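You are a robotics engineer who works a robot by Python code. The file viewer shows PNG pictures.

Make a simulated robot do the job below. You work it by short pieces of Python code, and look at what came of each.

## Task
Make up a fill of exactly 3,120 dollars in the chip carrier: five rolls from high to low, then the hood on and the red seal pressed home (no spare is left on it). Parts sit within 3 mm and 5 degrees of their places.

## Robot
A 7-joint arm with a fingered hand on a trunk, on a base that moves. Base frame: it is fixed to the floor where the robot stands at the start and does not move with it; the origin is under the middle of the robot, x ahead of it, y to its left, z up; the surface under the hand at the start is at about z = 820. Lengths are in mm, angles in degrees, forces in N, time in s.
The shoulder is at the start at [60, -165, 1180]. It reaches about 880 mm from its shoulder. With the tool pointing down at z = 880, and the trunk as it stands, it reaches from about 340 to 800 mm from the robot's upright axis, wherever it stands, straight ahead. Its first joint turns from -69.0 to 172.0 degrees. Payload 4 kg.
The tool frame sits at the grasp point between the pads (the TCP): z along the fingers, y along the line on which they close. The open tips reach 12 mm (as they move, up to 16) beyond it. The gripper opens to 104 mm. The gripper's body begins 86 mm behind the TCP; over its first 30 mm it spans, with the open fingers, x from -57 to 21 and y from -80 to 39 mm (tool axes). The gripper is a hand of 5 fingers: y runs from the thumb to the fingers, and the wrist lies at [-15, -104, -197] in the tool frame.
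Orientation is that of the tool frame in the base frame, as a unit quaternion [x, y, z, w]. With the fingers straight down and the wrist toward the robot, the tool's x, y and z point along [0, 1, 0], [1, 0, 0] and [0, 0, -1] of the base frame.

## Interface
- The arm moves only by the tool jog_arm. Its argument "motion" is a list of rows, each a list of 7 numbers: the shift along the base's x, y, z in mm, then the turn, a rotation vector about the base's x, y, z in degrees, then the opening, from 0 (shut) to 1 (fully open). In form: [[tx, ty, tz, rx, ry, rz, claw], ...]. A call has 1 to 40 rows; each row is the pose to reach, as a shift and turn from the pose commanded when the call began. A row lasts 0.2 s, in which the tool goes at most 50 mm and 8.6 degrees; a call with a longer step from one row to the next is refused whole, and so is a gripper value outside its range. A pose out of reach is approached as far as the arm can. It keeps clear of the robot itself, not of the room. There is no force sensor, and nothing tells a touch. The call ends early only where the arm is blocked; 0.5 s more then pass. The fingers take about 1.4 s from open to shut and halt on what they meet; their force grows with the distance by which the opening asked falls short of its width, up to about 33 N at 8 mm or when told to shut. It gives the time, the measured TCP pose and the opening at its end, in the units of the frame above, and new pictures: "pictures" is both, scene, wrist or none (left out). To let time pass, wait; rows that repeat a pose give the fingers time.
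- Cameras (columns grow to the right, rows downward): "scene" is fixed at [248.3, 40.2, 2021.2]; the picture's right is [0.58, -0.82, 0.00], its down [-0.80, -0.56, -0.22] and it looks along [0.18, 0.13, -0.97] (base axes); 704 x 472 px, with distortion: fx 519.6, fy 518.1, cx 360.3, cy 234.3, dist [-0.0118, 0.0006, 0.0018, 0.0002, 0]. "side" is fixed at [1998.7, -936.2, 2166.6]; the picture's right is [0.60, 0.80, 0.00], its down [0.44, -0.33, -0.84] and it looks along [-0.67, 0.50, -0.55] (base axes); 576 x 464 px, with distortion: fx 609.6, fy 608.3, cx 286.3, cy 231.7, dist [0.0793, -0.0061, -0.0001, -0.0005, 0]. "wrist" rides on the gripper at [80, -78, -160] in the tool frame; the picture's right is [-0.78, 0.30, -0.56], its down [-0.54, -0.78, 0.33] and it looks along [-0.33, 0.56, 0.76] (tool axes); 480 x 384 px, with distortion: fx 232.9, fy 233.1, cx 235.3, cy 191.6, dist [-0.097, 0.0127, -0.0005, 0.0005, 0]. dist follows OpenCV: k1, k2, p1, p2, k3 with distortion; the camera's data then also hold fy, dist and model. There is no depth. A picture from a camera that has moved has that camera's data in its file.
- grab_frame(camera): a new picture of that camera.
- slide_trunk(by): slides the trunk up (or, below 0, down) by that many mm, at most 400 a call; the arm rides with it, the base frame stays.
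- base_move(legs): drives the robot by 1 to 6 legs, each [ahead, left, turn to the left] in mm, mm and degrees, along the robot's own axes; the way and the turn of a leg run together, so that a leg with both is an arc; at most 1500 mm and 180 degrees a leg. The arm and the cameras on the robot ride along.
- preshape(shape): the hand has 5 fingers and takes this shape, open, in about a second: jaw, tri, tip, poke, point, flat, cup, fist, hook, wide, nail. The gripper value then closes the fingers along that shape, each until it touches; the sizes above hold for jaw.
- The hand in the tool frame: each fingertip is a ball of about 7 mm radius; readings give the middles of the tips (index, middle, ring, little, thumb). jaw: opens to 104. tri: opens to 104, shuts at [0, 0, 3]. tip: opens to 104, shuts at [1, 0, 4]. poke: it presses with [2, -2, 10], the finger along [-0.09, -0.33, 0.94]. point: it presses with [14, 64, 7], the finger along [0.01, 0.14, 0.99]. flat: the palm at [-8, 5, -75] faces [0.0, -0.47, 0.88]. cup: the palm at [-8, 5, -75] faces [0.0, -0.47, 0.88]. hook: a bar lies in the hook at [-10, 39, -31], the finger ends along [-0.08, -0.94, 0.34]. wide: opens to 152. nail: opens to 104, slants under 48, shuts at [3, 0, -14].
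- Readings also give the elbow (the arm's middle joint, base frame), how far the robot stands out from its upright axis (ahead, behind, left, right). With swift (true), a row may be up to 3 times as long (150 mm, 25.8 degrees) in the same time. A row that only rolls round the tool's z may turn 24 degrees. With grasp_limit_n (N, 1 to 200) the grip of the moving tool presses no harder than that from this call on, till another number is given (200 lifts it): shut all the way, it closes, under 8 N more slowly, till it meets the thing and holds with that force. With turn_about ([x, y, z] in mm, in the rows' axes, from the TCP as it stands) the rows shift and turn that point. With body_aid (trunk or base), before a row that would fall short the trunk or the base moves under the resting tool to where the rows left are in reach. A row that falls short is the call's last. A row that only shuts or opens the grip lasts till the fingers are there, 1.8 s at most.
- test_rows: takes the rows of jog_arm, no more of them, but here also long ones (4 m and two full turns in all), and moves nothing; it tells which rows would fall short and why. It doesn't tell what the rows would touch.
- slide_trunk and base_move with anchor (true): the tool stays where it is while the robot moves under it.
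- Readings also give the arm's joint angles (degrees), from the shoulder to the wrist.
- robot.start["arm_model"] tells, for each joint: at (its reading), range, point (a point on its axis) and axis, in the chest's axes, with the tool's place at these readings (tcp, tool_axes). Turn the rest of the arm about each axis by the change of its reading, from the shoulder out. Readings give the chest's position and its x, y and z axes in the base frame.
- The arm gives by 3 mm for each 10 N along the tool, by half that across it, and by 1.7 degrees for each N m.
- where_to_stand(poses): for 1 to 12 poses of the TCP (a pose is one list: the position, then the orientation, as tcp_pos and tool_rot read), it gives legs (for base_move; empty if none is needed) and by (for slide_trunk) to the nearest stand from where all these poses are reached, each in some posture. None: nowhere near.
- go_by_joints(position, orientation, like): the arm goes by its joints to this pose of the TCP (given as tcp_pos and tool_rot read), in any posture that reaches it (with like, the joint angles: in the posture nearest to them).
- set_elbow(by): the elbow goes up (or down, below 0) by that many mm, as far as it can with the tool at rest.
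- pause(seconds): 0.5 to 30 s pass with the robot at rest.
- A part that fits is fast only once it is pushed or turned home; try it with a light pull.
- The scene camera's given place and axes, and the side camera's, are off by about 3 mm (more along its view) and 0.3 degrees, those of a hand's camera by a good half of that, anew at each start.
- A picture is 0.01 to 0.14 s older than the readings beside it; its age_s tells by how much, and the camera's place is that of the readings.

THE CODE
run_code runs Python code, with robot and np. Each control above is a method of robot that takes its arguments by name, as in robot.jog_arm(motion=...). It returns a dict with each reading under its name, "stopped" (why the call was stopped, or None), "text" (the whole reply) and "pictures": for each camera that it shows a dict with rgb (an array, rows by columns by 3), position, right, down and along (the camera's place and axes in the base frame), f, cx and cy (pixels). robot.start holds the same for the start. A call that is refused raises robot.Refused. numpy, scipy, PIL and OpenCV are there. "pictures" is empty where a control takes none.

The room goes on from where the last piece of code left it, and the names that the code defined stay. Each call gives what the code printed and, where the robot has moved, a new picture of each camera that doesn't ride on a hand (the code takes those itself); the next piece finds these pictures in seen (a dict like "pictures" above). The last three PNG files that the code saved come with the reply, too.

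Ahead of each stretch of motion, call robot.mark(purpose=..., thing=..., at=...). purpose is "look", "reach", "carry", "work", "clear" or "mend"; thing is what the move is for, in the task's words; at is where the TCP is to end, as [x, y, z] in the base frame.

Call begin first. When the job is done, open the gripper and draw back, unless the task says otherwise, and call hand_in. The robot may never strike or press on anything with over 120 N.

Request:
begin()

```text
The code runs in /workdir/runs/start0.
time_s: 0.0
tcp_pos: [443.5, -20.8, 1120.1]
tool_rot: [0.707, 0.707, 0.0, -0.001]
width: 103.4
shape: jaw
fingertips: [[5.9, 57.0, 3.2], [-11.5, 58.6, 4.0], [-28.2, 58.9, 0.5], [-43.5, 57.3, -19.2], [-0.3, -58.9, 2.0]]
joint angles: [87.5, 29.8, -58.7, 125.8, 65.6, -115.4, 80.9]
elbow: [364.0, -317.0, 1174.5]
trunk travel left (down, up): [-675.0, 235.0]
robot x, y, heading: [-2.3, -1.3, -0.1]
stands out: [520.0, 240.0, 240.0, 396.0]
chest position: [2.5, -1.7, 1179.4]
chest axes: [[1.0, 0.0, -0.0025], [0.0, 1.0, 0.0019], [0.0025, -0.0019, 1.0]]
at 0 s; pictures: scene, side
```

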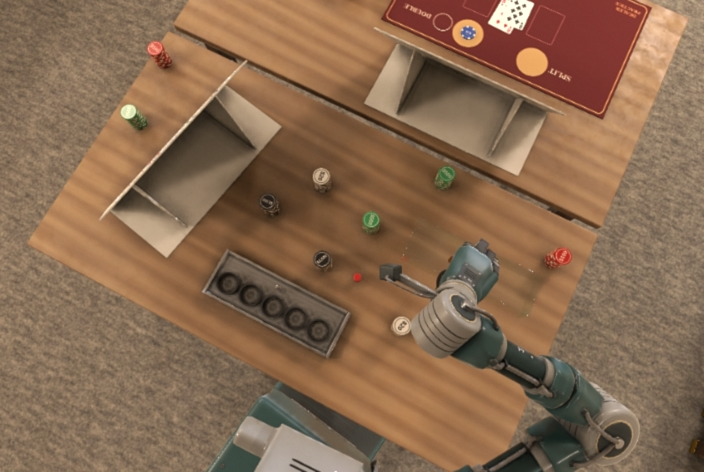

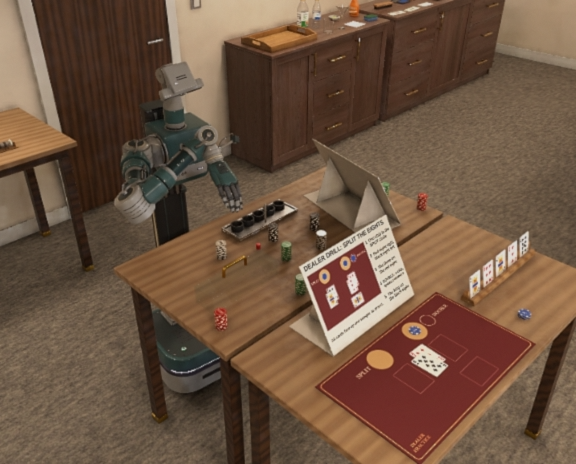

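```python
import numpy as np, cv2
from PIL import Image
print(robot.start.keys())
for k,v in robot.start.items():
    if k!='pictures': print(k, v)
P=robot.start['pictures']
for k,v in P.items(): print(k,{a:b for a,b in v.items() if a!='rgb'})
def save(name,img,box=None,s=1):
    im=Image.fromarray(np.asarray(img).astype(np.uint8))
    if box: im=im.crop(box)
    im=im.resize((int(im.width*s),int(im.height*s)),Image.LANCZOS)
    im.save(name)
w=robot.grab_frame(camera='wrist')
W0=w['pictures']['wrist']
print({a:b for a,b in W0.items() if a!='rgb'})
save('a.png',P['scene']['rgb'],(180,130,600,380),3.5)
save('b.png',P['side']['rgb'],(180,120,460,360),5)
save('c.png',W0['rgb'],None,2.5)
```

```text
dict_keys(['stopped', 'text', 'time_s', 'tcp_pos', 'tool_rot', 'width', 'shape', 'fingertips', 'joint angles', 'elbow', 'trunk travel left (down, up)', 'robot x, y, heading', 'stands out', 'chest position', 'chest axes', 'pictures', 'arm_model'])
stopped None
text time_s: 0.0
tcp_pos: [443.5, -20.8, 1120.1]
tool_rot: [0.707, 0.707, 0.0, -0.001]
width: 103.4
shape: jaw
fingertips: [[5.9, 57.0, 3.2], [-11.5, 58.6, 4.0], [-28.2, 58.9, 0.5], [-43.5, 57.3, -19.2], [-0.3, -58.9, 2.0]]
joint angles: [87.5, 29.8, -58.7, 125.8, 65.6, -115.4, 80.9]
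elbow: [364.0, -317.0, 1174.5]
trunk travel left (down, up): [-675.0, 235.0]
robot x, y, heading: [-2.3, -1.3, -0.1]
stands out: [520.0, 240.0, 240.0, 396.0]
chest position: [2.5, -1.7, 1179.4]
chest axes: [[1.0, 0.0, -0.0025], [0.0, 1.0, 0.0019], [0.0025, -0.0019, 1.0]]
time_s 0.0
tcp_pos [443.5, -20.8, 1120.1]
tool_rot [0.707, 0.707, 0.0, -0.001]
width 103.4
shape jaw
fingertips [[5.9, 57.0, 3.2], [-11.5, 58.6, 4.0], [-28.2, 58.9, 0.5], [-43.5, 57.3, -19.2], [-0.3, -58.9, 2.0]]
joint angles [87.5, 29.8, -58.7, 125.8, 65.6, -115.4, 80.9]
elbow [364.0, -317.0, 1174.5]
trunk travel left (down, up) [-675.0, 235.0]
robot x, y, heading [-2.3, -1.3, -0.1]
stands out [520.0, 240.0, 240.0, 396.0]
chest position [2.5, -1.7, 1179.4]
chest axes [[1.0, 0.0, -0.0025], [0.0, 1.0, 0.0019], [0.0025, -0.0019, 1.0]]
arm_model {'at': [87.48, 29.81, -58.69, 125.84, 65.63, -115.44, 80.9], 'range': [[-66.0, 170.0], [-23.0, 147.0], [-147.0, 147.0], [2.0, 144.0], [-164.0, 164.0], [-115.0, 115.0], [-172.0, 172.0]], 'point': [[57.0, -92.8, 0.2], [57.0, -162.8, 0.4], [145.5, -213.5, -3.2], [360.7, -317.0, -1.6], [365.0, -224.9, 47.4], [333.2, -30.6, 140.1], [366.5, -30.7, 96.3]], 'axis': [[0.0, -1.0, 0.0019], [-0.0415, -0.0019, -0.9991], [0.867, -0.4971, -0.0351], [-0.2226, -0.4493, 0.8652], [-0.1461, 0.8928, 0.426], [0.7862, -0.1566, 0.5978], [0.605, -0.0022, -0.7962]], 'slides': [False, False, False, False, False, False, False], 'tcp': [438.5, -16.2, -56.8], 'tool_axes': [[0.0, 1.0, -0.0028], [1.0, 0.0, 0.004], [0.004, -0.0028, -1.0]]}
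scene {'position': array([ 248.3,   40.2, 2021.2]), 'right': array([ 0.5764, -0.8171,  0.    ]), 'down': array([-0.7967, -0.562 , -0.2224]), 'along': array([ 0.1817,  0.1282, -0.975 ]), 'f': 519.6, 'cx': 360.3, 'cy': 234.3, 'fy': 518.1, 'dist': array([-0.0118,  0.0006,  0.0018,  0.0002,  0.    ]), 'model': 'radial', 'age_s': 0.04}
wrist {'position': array([ 367.8,   59.3, 1281.3]), 'right': array([ 0.2962, -0.7763,  0.5563]), 'down': array([-0.7771, -0.5345, -0.3322]), 'along': array([ 0.5553, -0.3339, -0.7616]), 'f': 232.9, 'cx': 235.3, 'cy': 191.6, 'fy': 233.1, 'dist': array([-0.097 ,  0.0127, -0.0005,  0.0005,  0.    ]), 'model': 'radial', 'age_s': 0.023}
side {'position': array([1998.7, -936.2, 2166.6]), 'right': array([0.599 , 0.8007, 0.    ]), 'down': array([ 0.4384, -0.328 , -0.8368]), 'along': array([-0.67  ,  0.5013, -0.5476]), 'f': 609.6, 'cx': 286.3, 'cy': 231.7, 'fy': 608.3, 'dist': array([ 0.0793, -0.0061, -0.0001, -0.0005,  0.    ]), 'model': 'radial', 'age_s': 0.026}
{'position': array([ 367.8,   59.3, 1281.3]), 'right': array([ 0.2962, -0.7763,  0.5563]), 'down': array([-0.7771, -0.5345, -0.3322]), 'along': array([ 0.5553, -0.3339, -0.7616]), 'f': 232.9, 'cx': 235.3, 'cy': 191.6, 'fy': 233.1, 'dist': array([-0.097 ,  0.0127, -0.0005,  0.0005,  0.    ]), 'model': 'radial', 'age_s': 0.023}
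at 0 s; pictures: a.png, b.png, c.png
```

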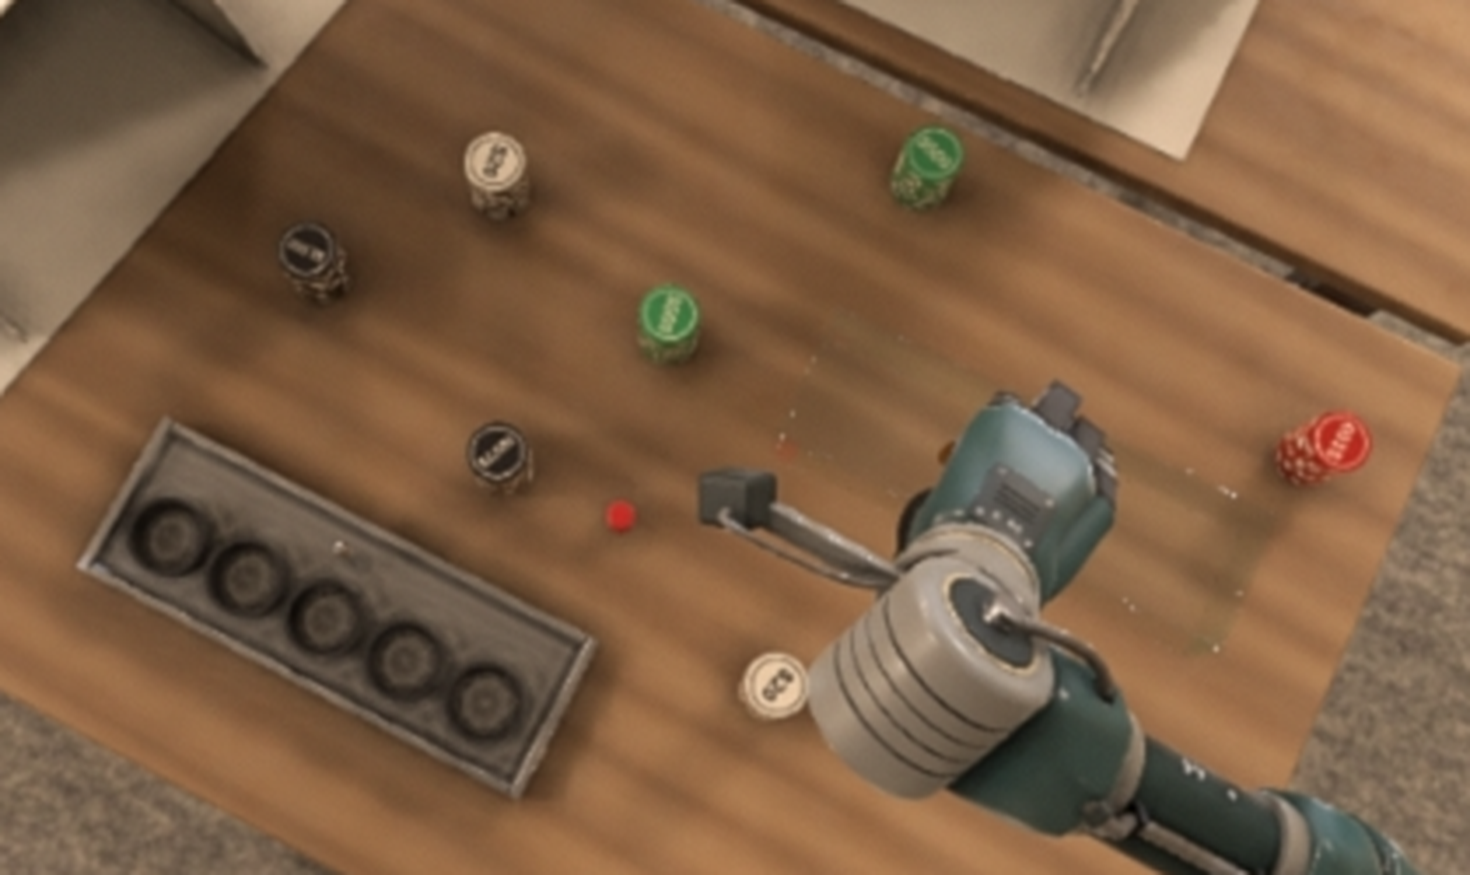

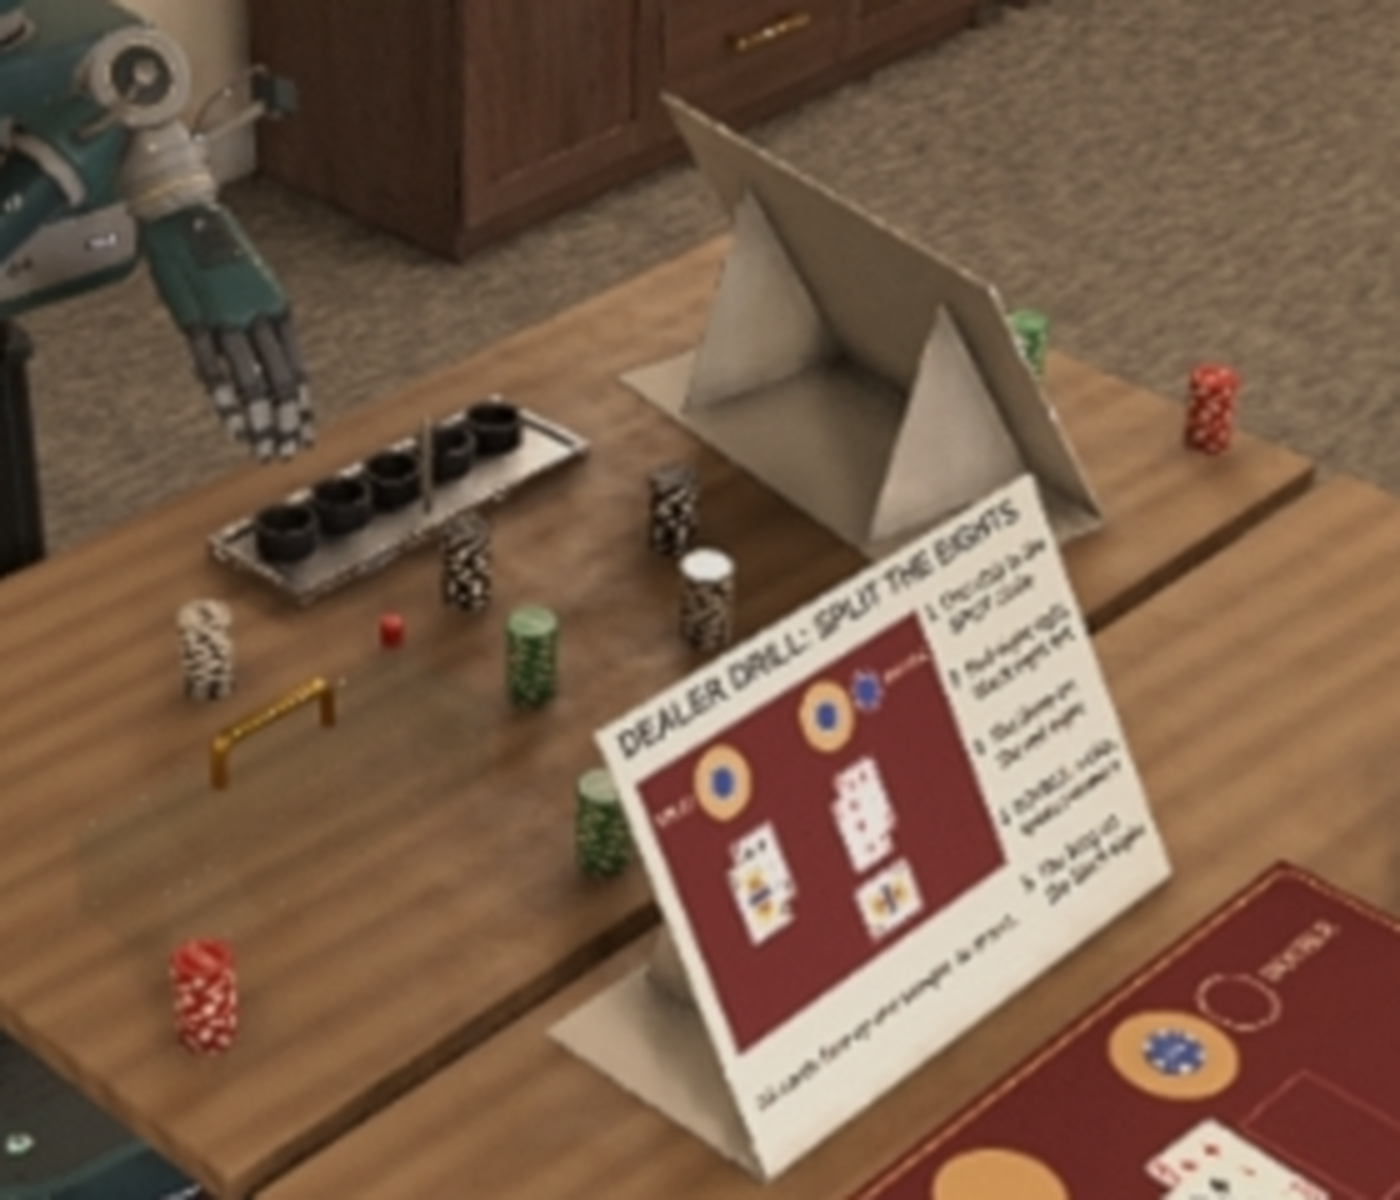

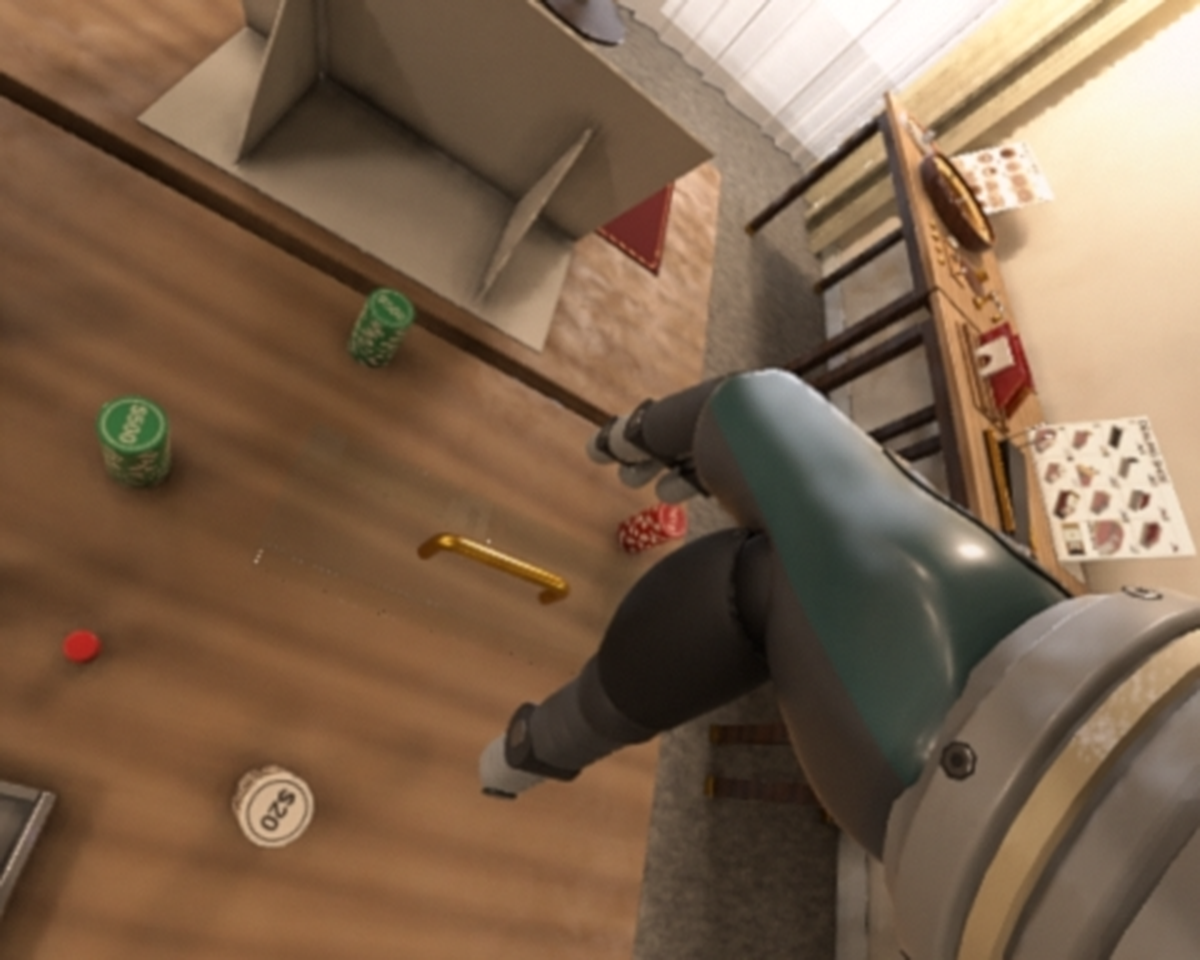

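```python
from scipy.spatial.transform import Rotation as R
def camK(c):
    return np.array([[c['f'],0,c['cx']],[0,c.get('fy',c['f']),c['cy']],[0,0,1.]]), np.array(c['dist'],float)
def camR(c):
    M=np.array([c['right'],c['down'],c['along']],float)
    u,s,vt=np.linalg.svd(M); return u@vt
def ray(c,uv):
    K,d=camK(c)
    p=cv2.undistortPointsIter(np.array([[uv]],float),K,d,None,None,(cv2.TERM_CRITERIA_COUNT|cv2.TERM_CRITERIA_EPS,100,1e-10))[0,0]
    v=camR(c).T@np.array([p[0],p[1],1.]); return np.array(c['position'],float), v/np.linalg.norm(v)
def onz(c,uv,z):
    o,v=ray(c,uv); return o+v*(z-o[2])/v[2]
def proj(c,X):
    K,d=camK(c); X=np.atleast_2d(np.array(X,float))
    Y=(X-np.array(c['position']))@camR(c).T
    p,_=cv2.projectPoints(Y,np.zeros(3),np.zeros(3),K,d); return p[:,0,:]
def tri(obs):
    A=np.zeros((3,3));b=np.zeros(3);rs=[]
    for c,uv in obs:
        o,v=ray(c,uv); M=np.eye(3)-np.outer(v,v); A+=M;b+=M@o; rs.append((o,M))
    X=np.linalg.solve(A,b); return X,[round(float(np.linalg.norm(M@(X-o))),1) for o,M in rs]
def ortho(c,x0,x1,y0,y1,z,res=0.5):
    # image up = +x, image left = +y
    xs=np.arange(x1,x0,-res); ys=np.arange(y1,y0,-res)
    Y,X=np.meshgrid(ys,xs)
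    p=proj(c,np.c_[X.ravel(),Y.ravel(),np.full(X.size,z)]).reshape(X.shape+(2,)).astype(np.float32)
    return cv2.remap(np.asarray(c['rgb']),p[...,0],p[...,1],cv2.INTER_CUBIC)
S0=P['scene']; D0=P['side']
o=ortho(S0,150,950,-500,800,820,1.0)
Image.fromarray(o).save('a.png')
pts=[(156,48),(128,111),(321,176),(268,201),(371,219),(322,259),(447,174),(563,256),(401,325)]
tiles=[]
for u,v in pts:
    t=Image.fromarray(S0['rgb']).crop((u-16,v-16,u+16,v+16)).resize((384,384),Image.BICUBIC); tiles.append(np.array(t))
Image.fromarray(np.vstack([np.hstack(tiles[i*3:i*3+3]) for i in range(3)])).save('b.png')
im=np.clip((S0['rgb']/255.)**0.6*255,0,255)
save('c.png',im,(195,240,365,365),8)
```

```text
at 0 s; pictures: a.png, b.png, c.png
```

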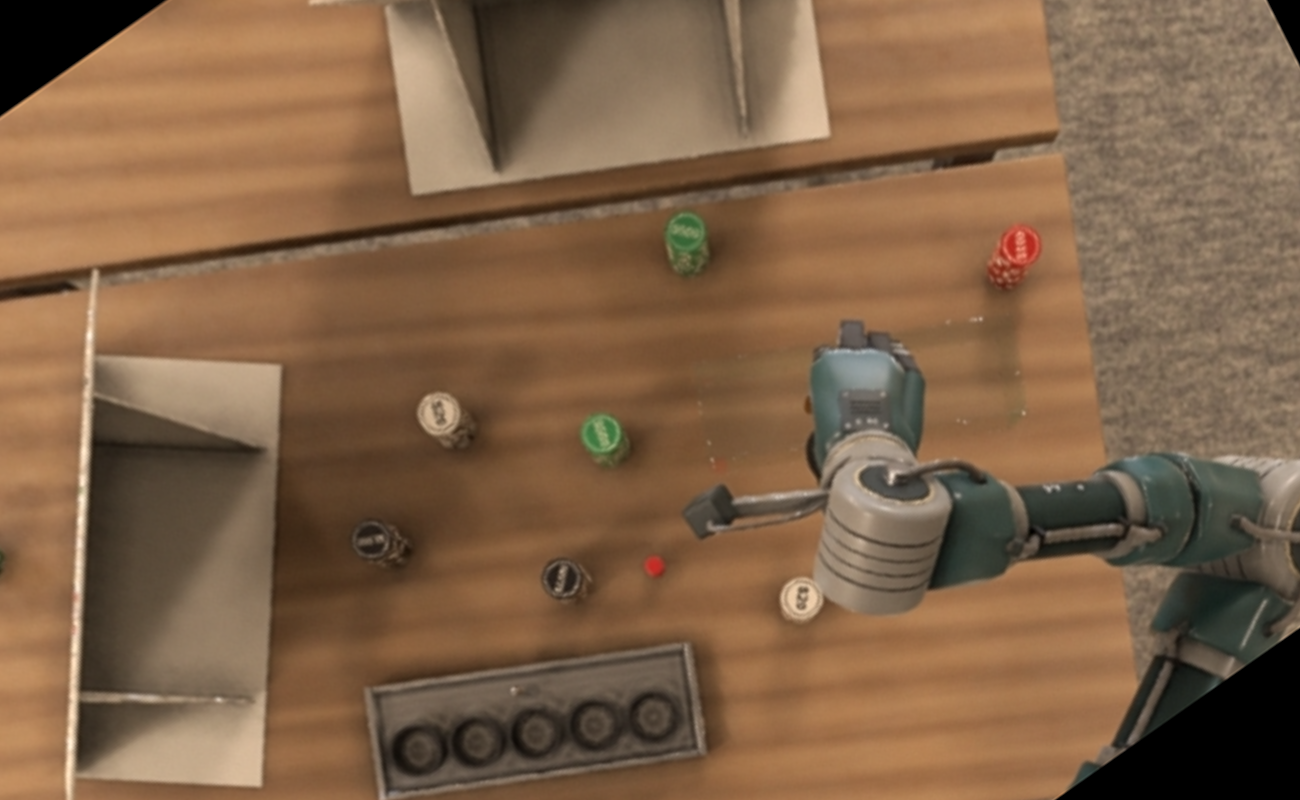

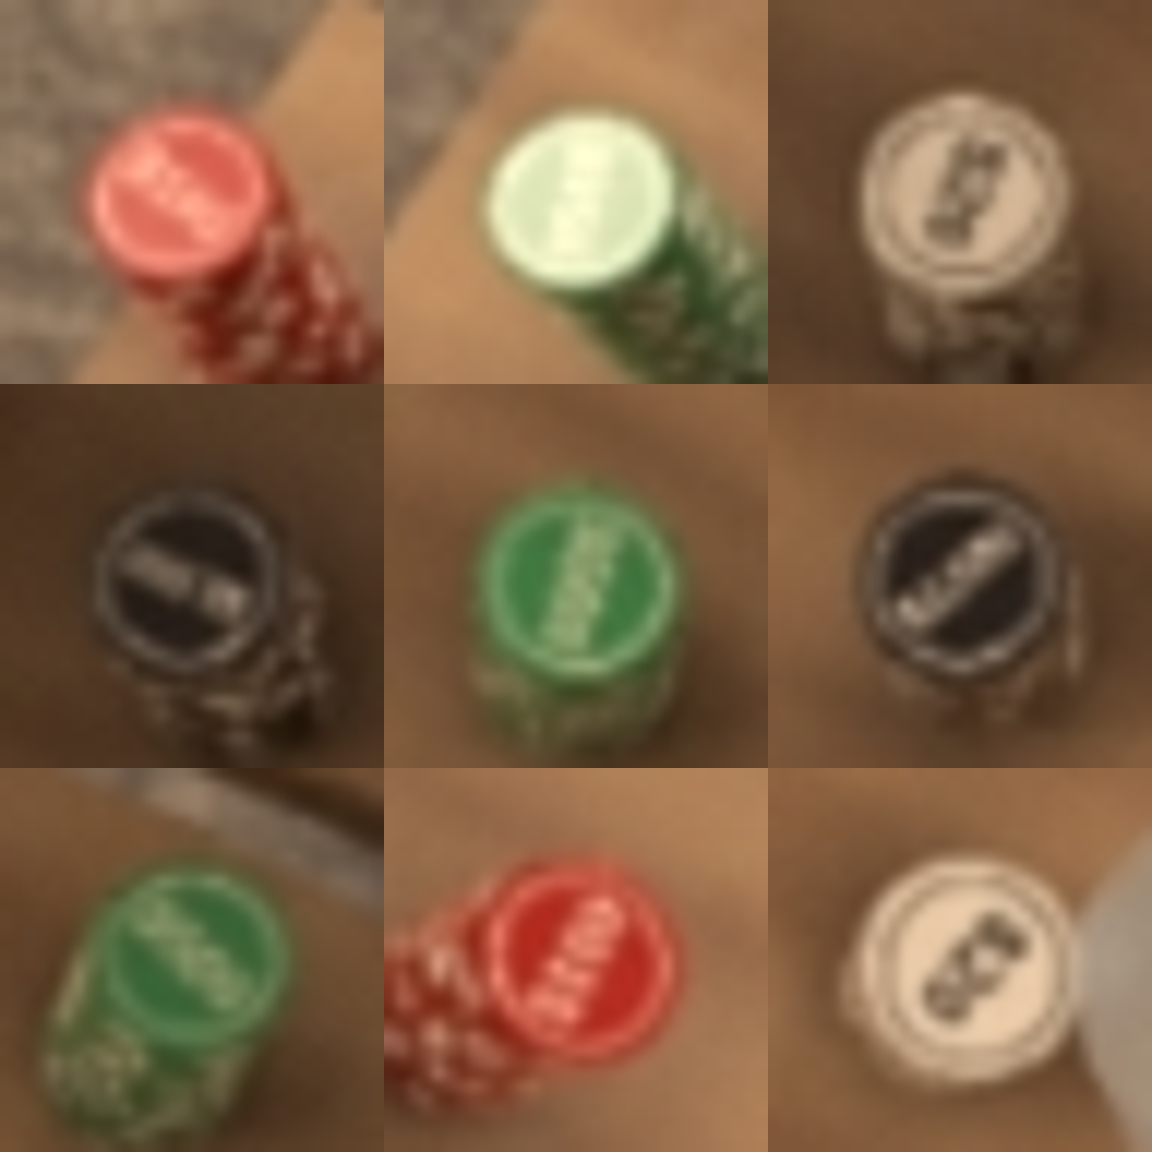

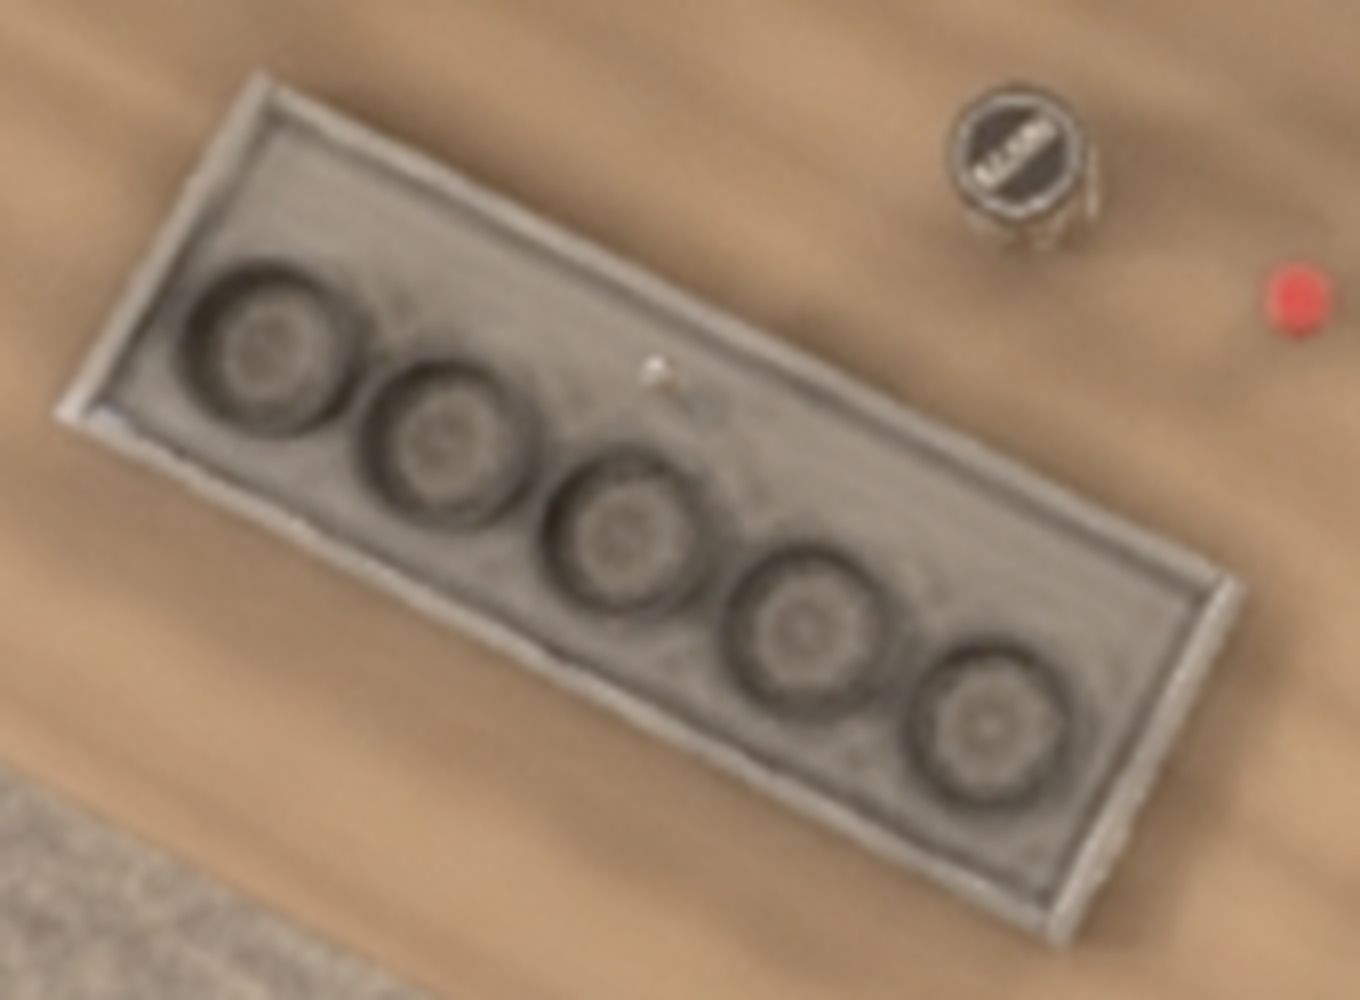

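```python
def zoom(name,img,box,s,gamma=1.0,step=10,marks=None,interp=cv2.INTER_CUBIC):
    x0,y0,x1,y1=box
    img=np.asarray(img)
    # pixel centres at integer coords
    xs=x0+(np.arange(int((x1-x0)*s)))/s; ys=y0+(np.arange(int((y1-y0)*s)))/s
    X,Y=np.meshgrid(xs.astype(np.float32),ys.astype(np.float32))
    o=cv2.remap(img,X,Y,interp)
    o=np.ascontiguousarray(np.clip((o/255.)**gamma*255,0,255).astype(np.uint8))
    if step:
        for x in range(int(np.ceil(x0/step)*step),int(x1),step):
            cv2.line(o,(int((x-x0)*s),0),(int((x-x0)*s),10),(255,255,0),1); cv2.putText(o,str(x),(int((x-x0)*s)+2,22),0,0.4,(255,255,0),1)
        for y in range(int(np.ceil(y0/step)*step),int(y1),step):
            cv2.line(o,(0,int((y-y0)*s)),(10,int((y-y0)*s)),(255,255,0),1); cv2.putText(o,str(y),(12,int((y-y0)*s)+4),0,0.4,(255,255,0),1)
    if marks is not None:
        for m in marks:
            pts,col=m
            for u,v in np.atleast_2d(pts):
                if np.isfinite(u) and abs(u)<1e4 and abs(v)<1e4: cv2.circle(o,(int(round((u-x0)*s)),int(round((v-y0)*s))),1,col,-1)
    if name: Image.fromarray(o).save(name)
    return o
zoom('a.png',D0['rgb'],(205,185,335,275),10,0.7);
zoom('b.png',W0['rgb'],(0,100,290,350),5,0.9,20);
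zoom('c.png',S0['rgb'],(90,50,290,270),5,0.9,20);
```

```text
at 0 s; pictures: a.png, b.png, c.png
```

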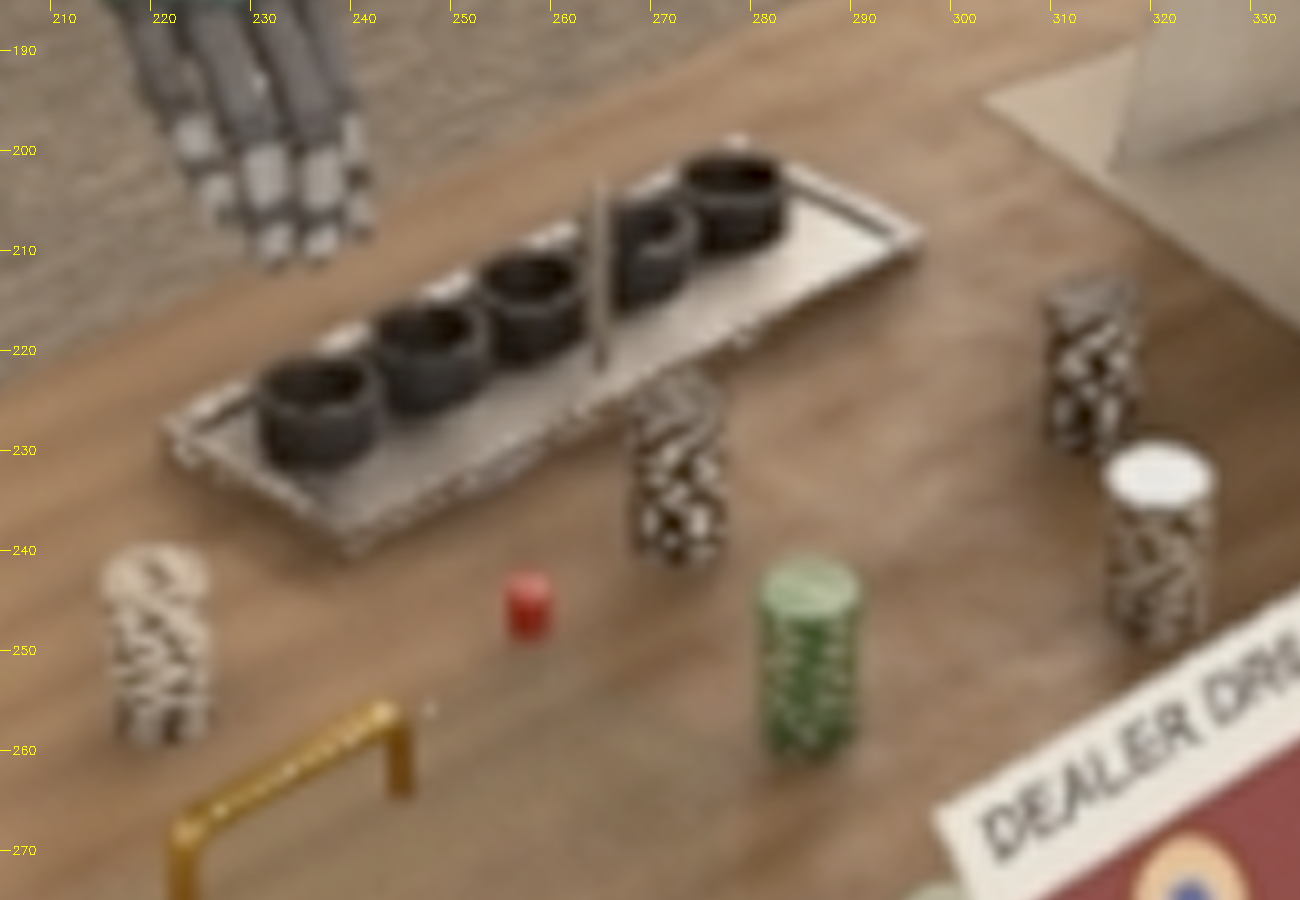

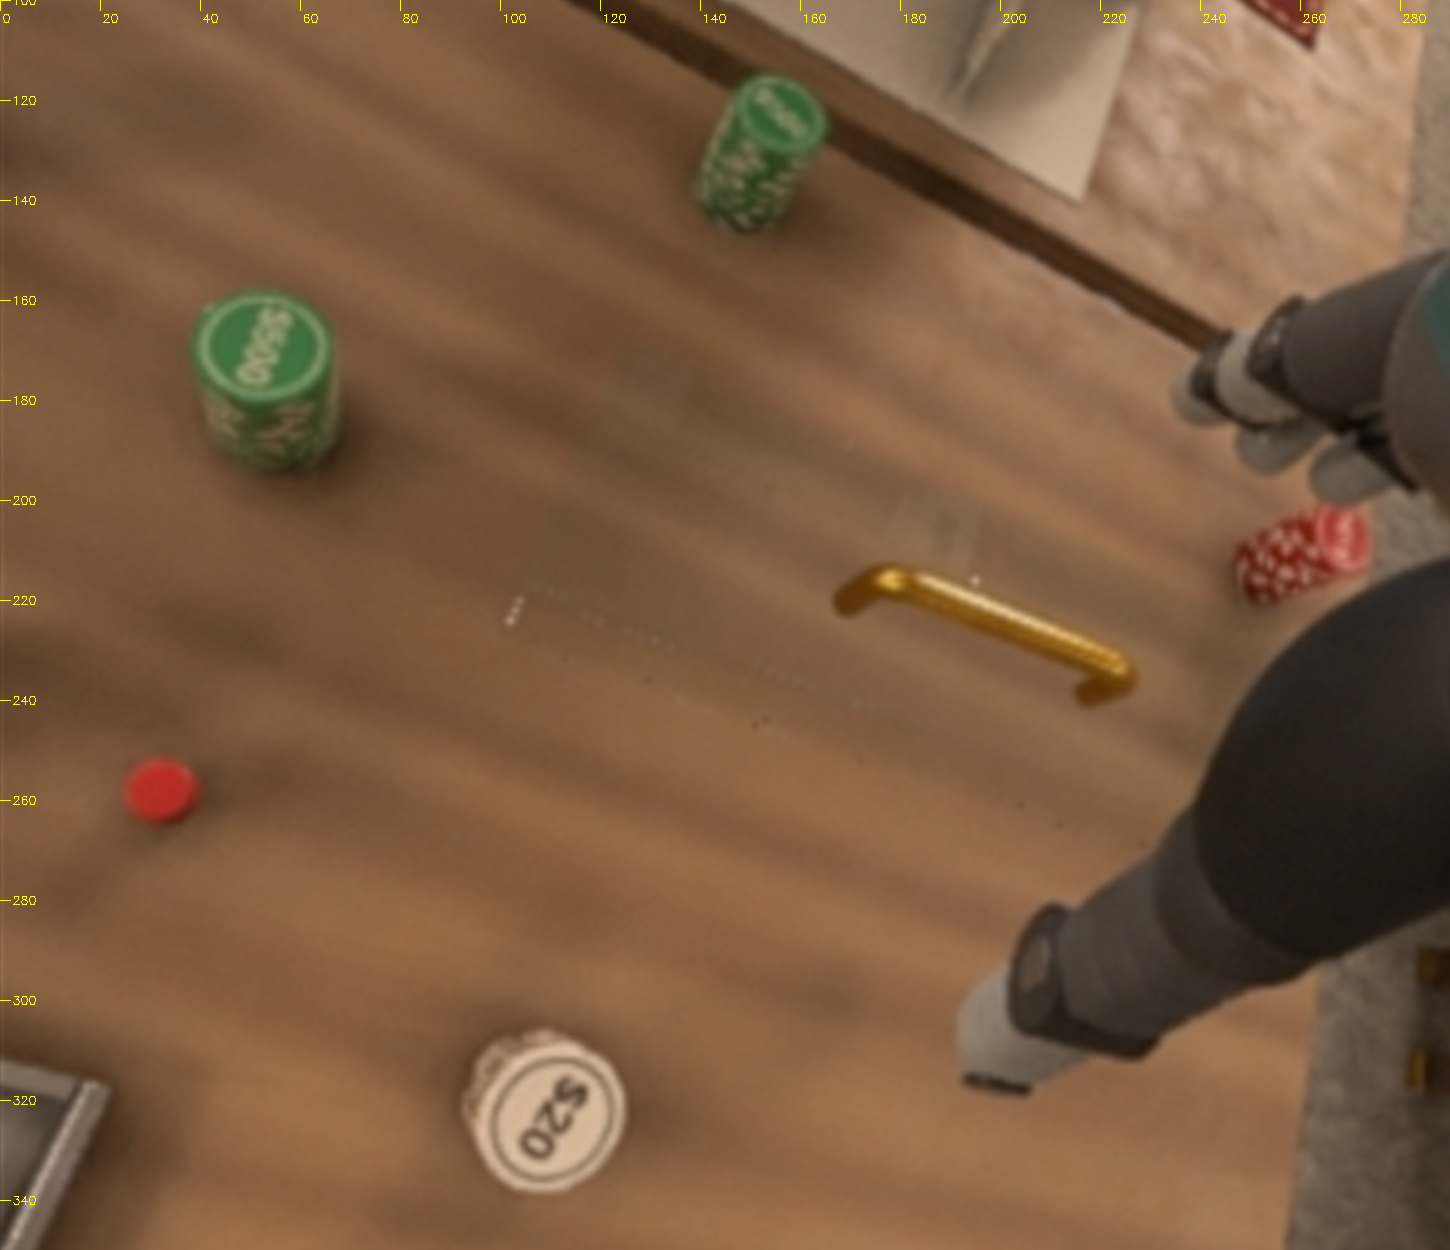

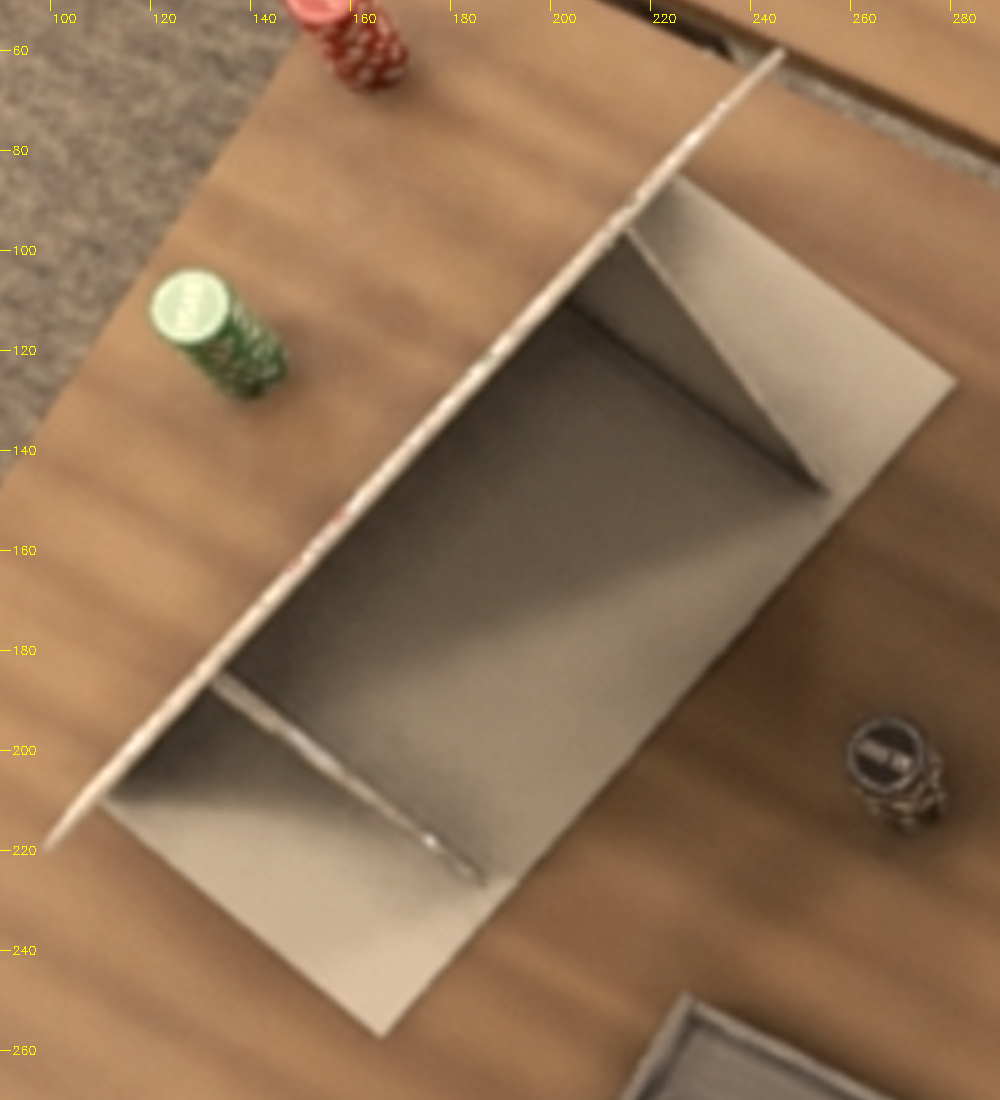

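```python
zoom('a.png',S0['rgb'],(300,160,460,340),7,0.9,10);
zoom('b.png',D0['rgb'],(195,250,335,345),10,0.9,10);
zoom('c.png',D0['rgb'],(295,130,445,240),9,0.9,10);
obs={
'greenA_top':[(S0,(371.1,218.8)),(D0,(286,243.8)),(W0,(52.8,169.3))],
'whiteA_top':[(S0,(401.7,325.6)),(D0,(220.5,242.5)),(W0,(110.2,323.2))],
'seal_top':[(S0,(357,277)),(D0,(257.8,243.6)),(W0,(32,258))],
'greenB_top':[(S0,(446.7,173.5)),(W0,(156,123))],
'blackA_top':[(S0,(322,258.5)),(D0,(272.6,224.5))],
'blackB_top':[(S0,(267.3,201)),(D0,(314,215))],
'whiteB_top':[(S0,(321.2,175.8)),(D0,(320.8,232.6))],
'post_top':[(S0,(276.6,286)),(D0,(265,203))],
'sock1_top':[(S0,(227,282.5)),(D0,(278.3,202.7))],
'sock5_top':[(S0,(318.3,330.2)),(D0,(236.8,223.3))],
'corner':[(S0,(349.8,313)),(D0,(240,238)),(W0,(21.5,317.3))],
'handleL':[(D0,(243.8,256.5)),(W0,(177.5,216))],
'handleR':[(D0,(223.5,268.3)),(W0,(224,234.5))],
'handleLfoot':[(D0,(245,264)),(W0,(169,221))],
'signbase':[(S0,(166,257.5)),(D0,(303,195))],
'signtop_near':[(S0,(99,219.5)),(D0,(312.5,138.5))],
'signtop_far':[(S0,(246.5,60)),(D0,(378,177))],
}
for k,v in obs.items():
    X,e=tri(v); print(k,X.round(1),e)
```

```text
greenA_top [499.1 185.9 886.3] [5.8, 1.4, 4.8]
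whiteA_top [344.   -3.4 886.6] [4.0, 1.4, 2.8]
seal_top [379.2 139.2 841.6] [5.1, 0.7, 4.4]
greenB_top [700.8 108.6 865.6] [2.5, 2.5]
blackA_top [364.  223.7 889.9] [3.0, 3.0]
blackB_top [399.7 403.6 885.6] [4.2, 4.2]
whiteB_top [519.  339.3 888.6] [3.2, 3.2]
post_top [257.5 262.5 923.1] [2.4, 2.4]
sock1_top [199.9 370.9 859.5] [2.9, 2.9]
sock5_top [233.  141.  859.8] [2.7, 2.7]
corner [304.4 105.4 841.3] [4.5, 0.2, 4.5]
handleL [519.2 -15.  926.5] [0.1, 0.1]
handleR [ 534.1 -106.7  924.9] [0.5, 0.5]
handleLfoot [518.2 -12.  892. ] [1.1, 1.1]
signbase [162.1 534.3 824.1] [3.4, 3.4]
signtop_near [ 164.5  576.5 1085. ] [1.9, 1.9]
signtop_far [ 583.2  553.9 1087.6] [2.4, 2.4]
at 0 s; pictures: a.png, b.png, c.png
```

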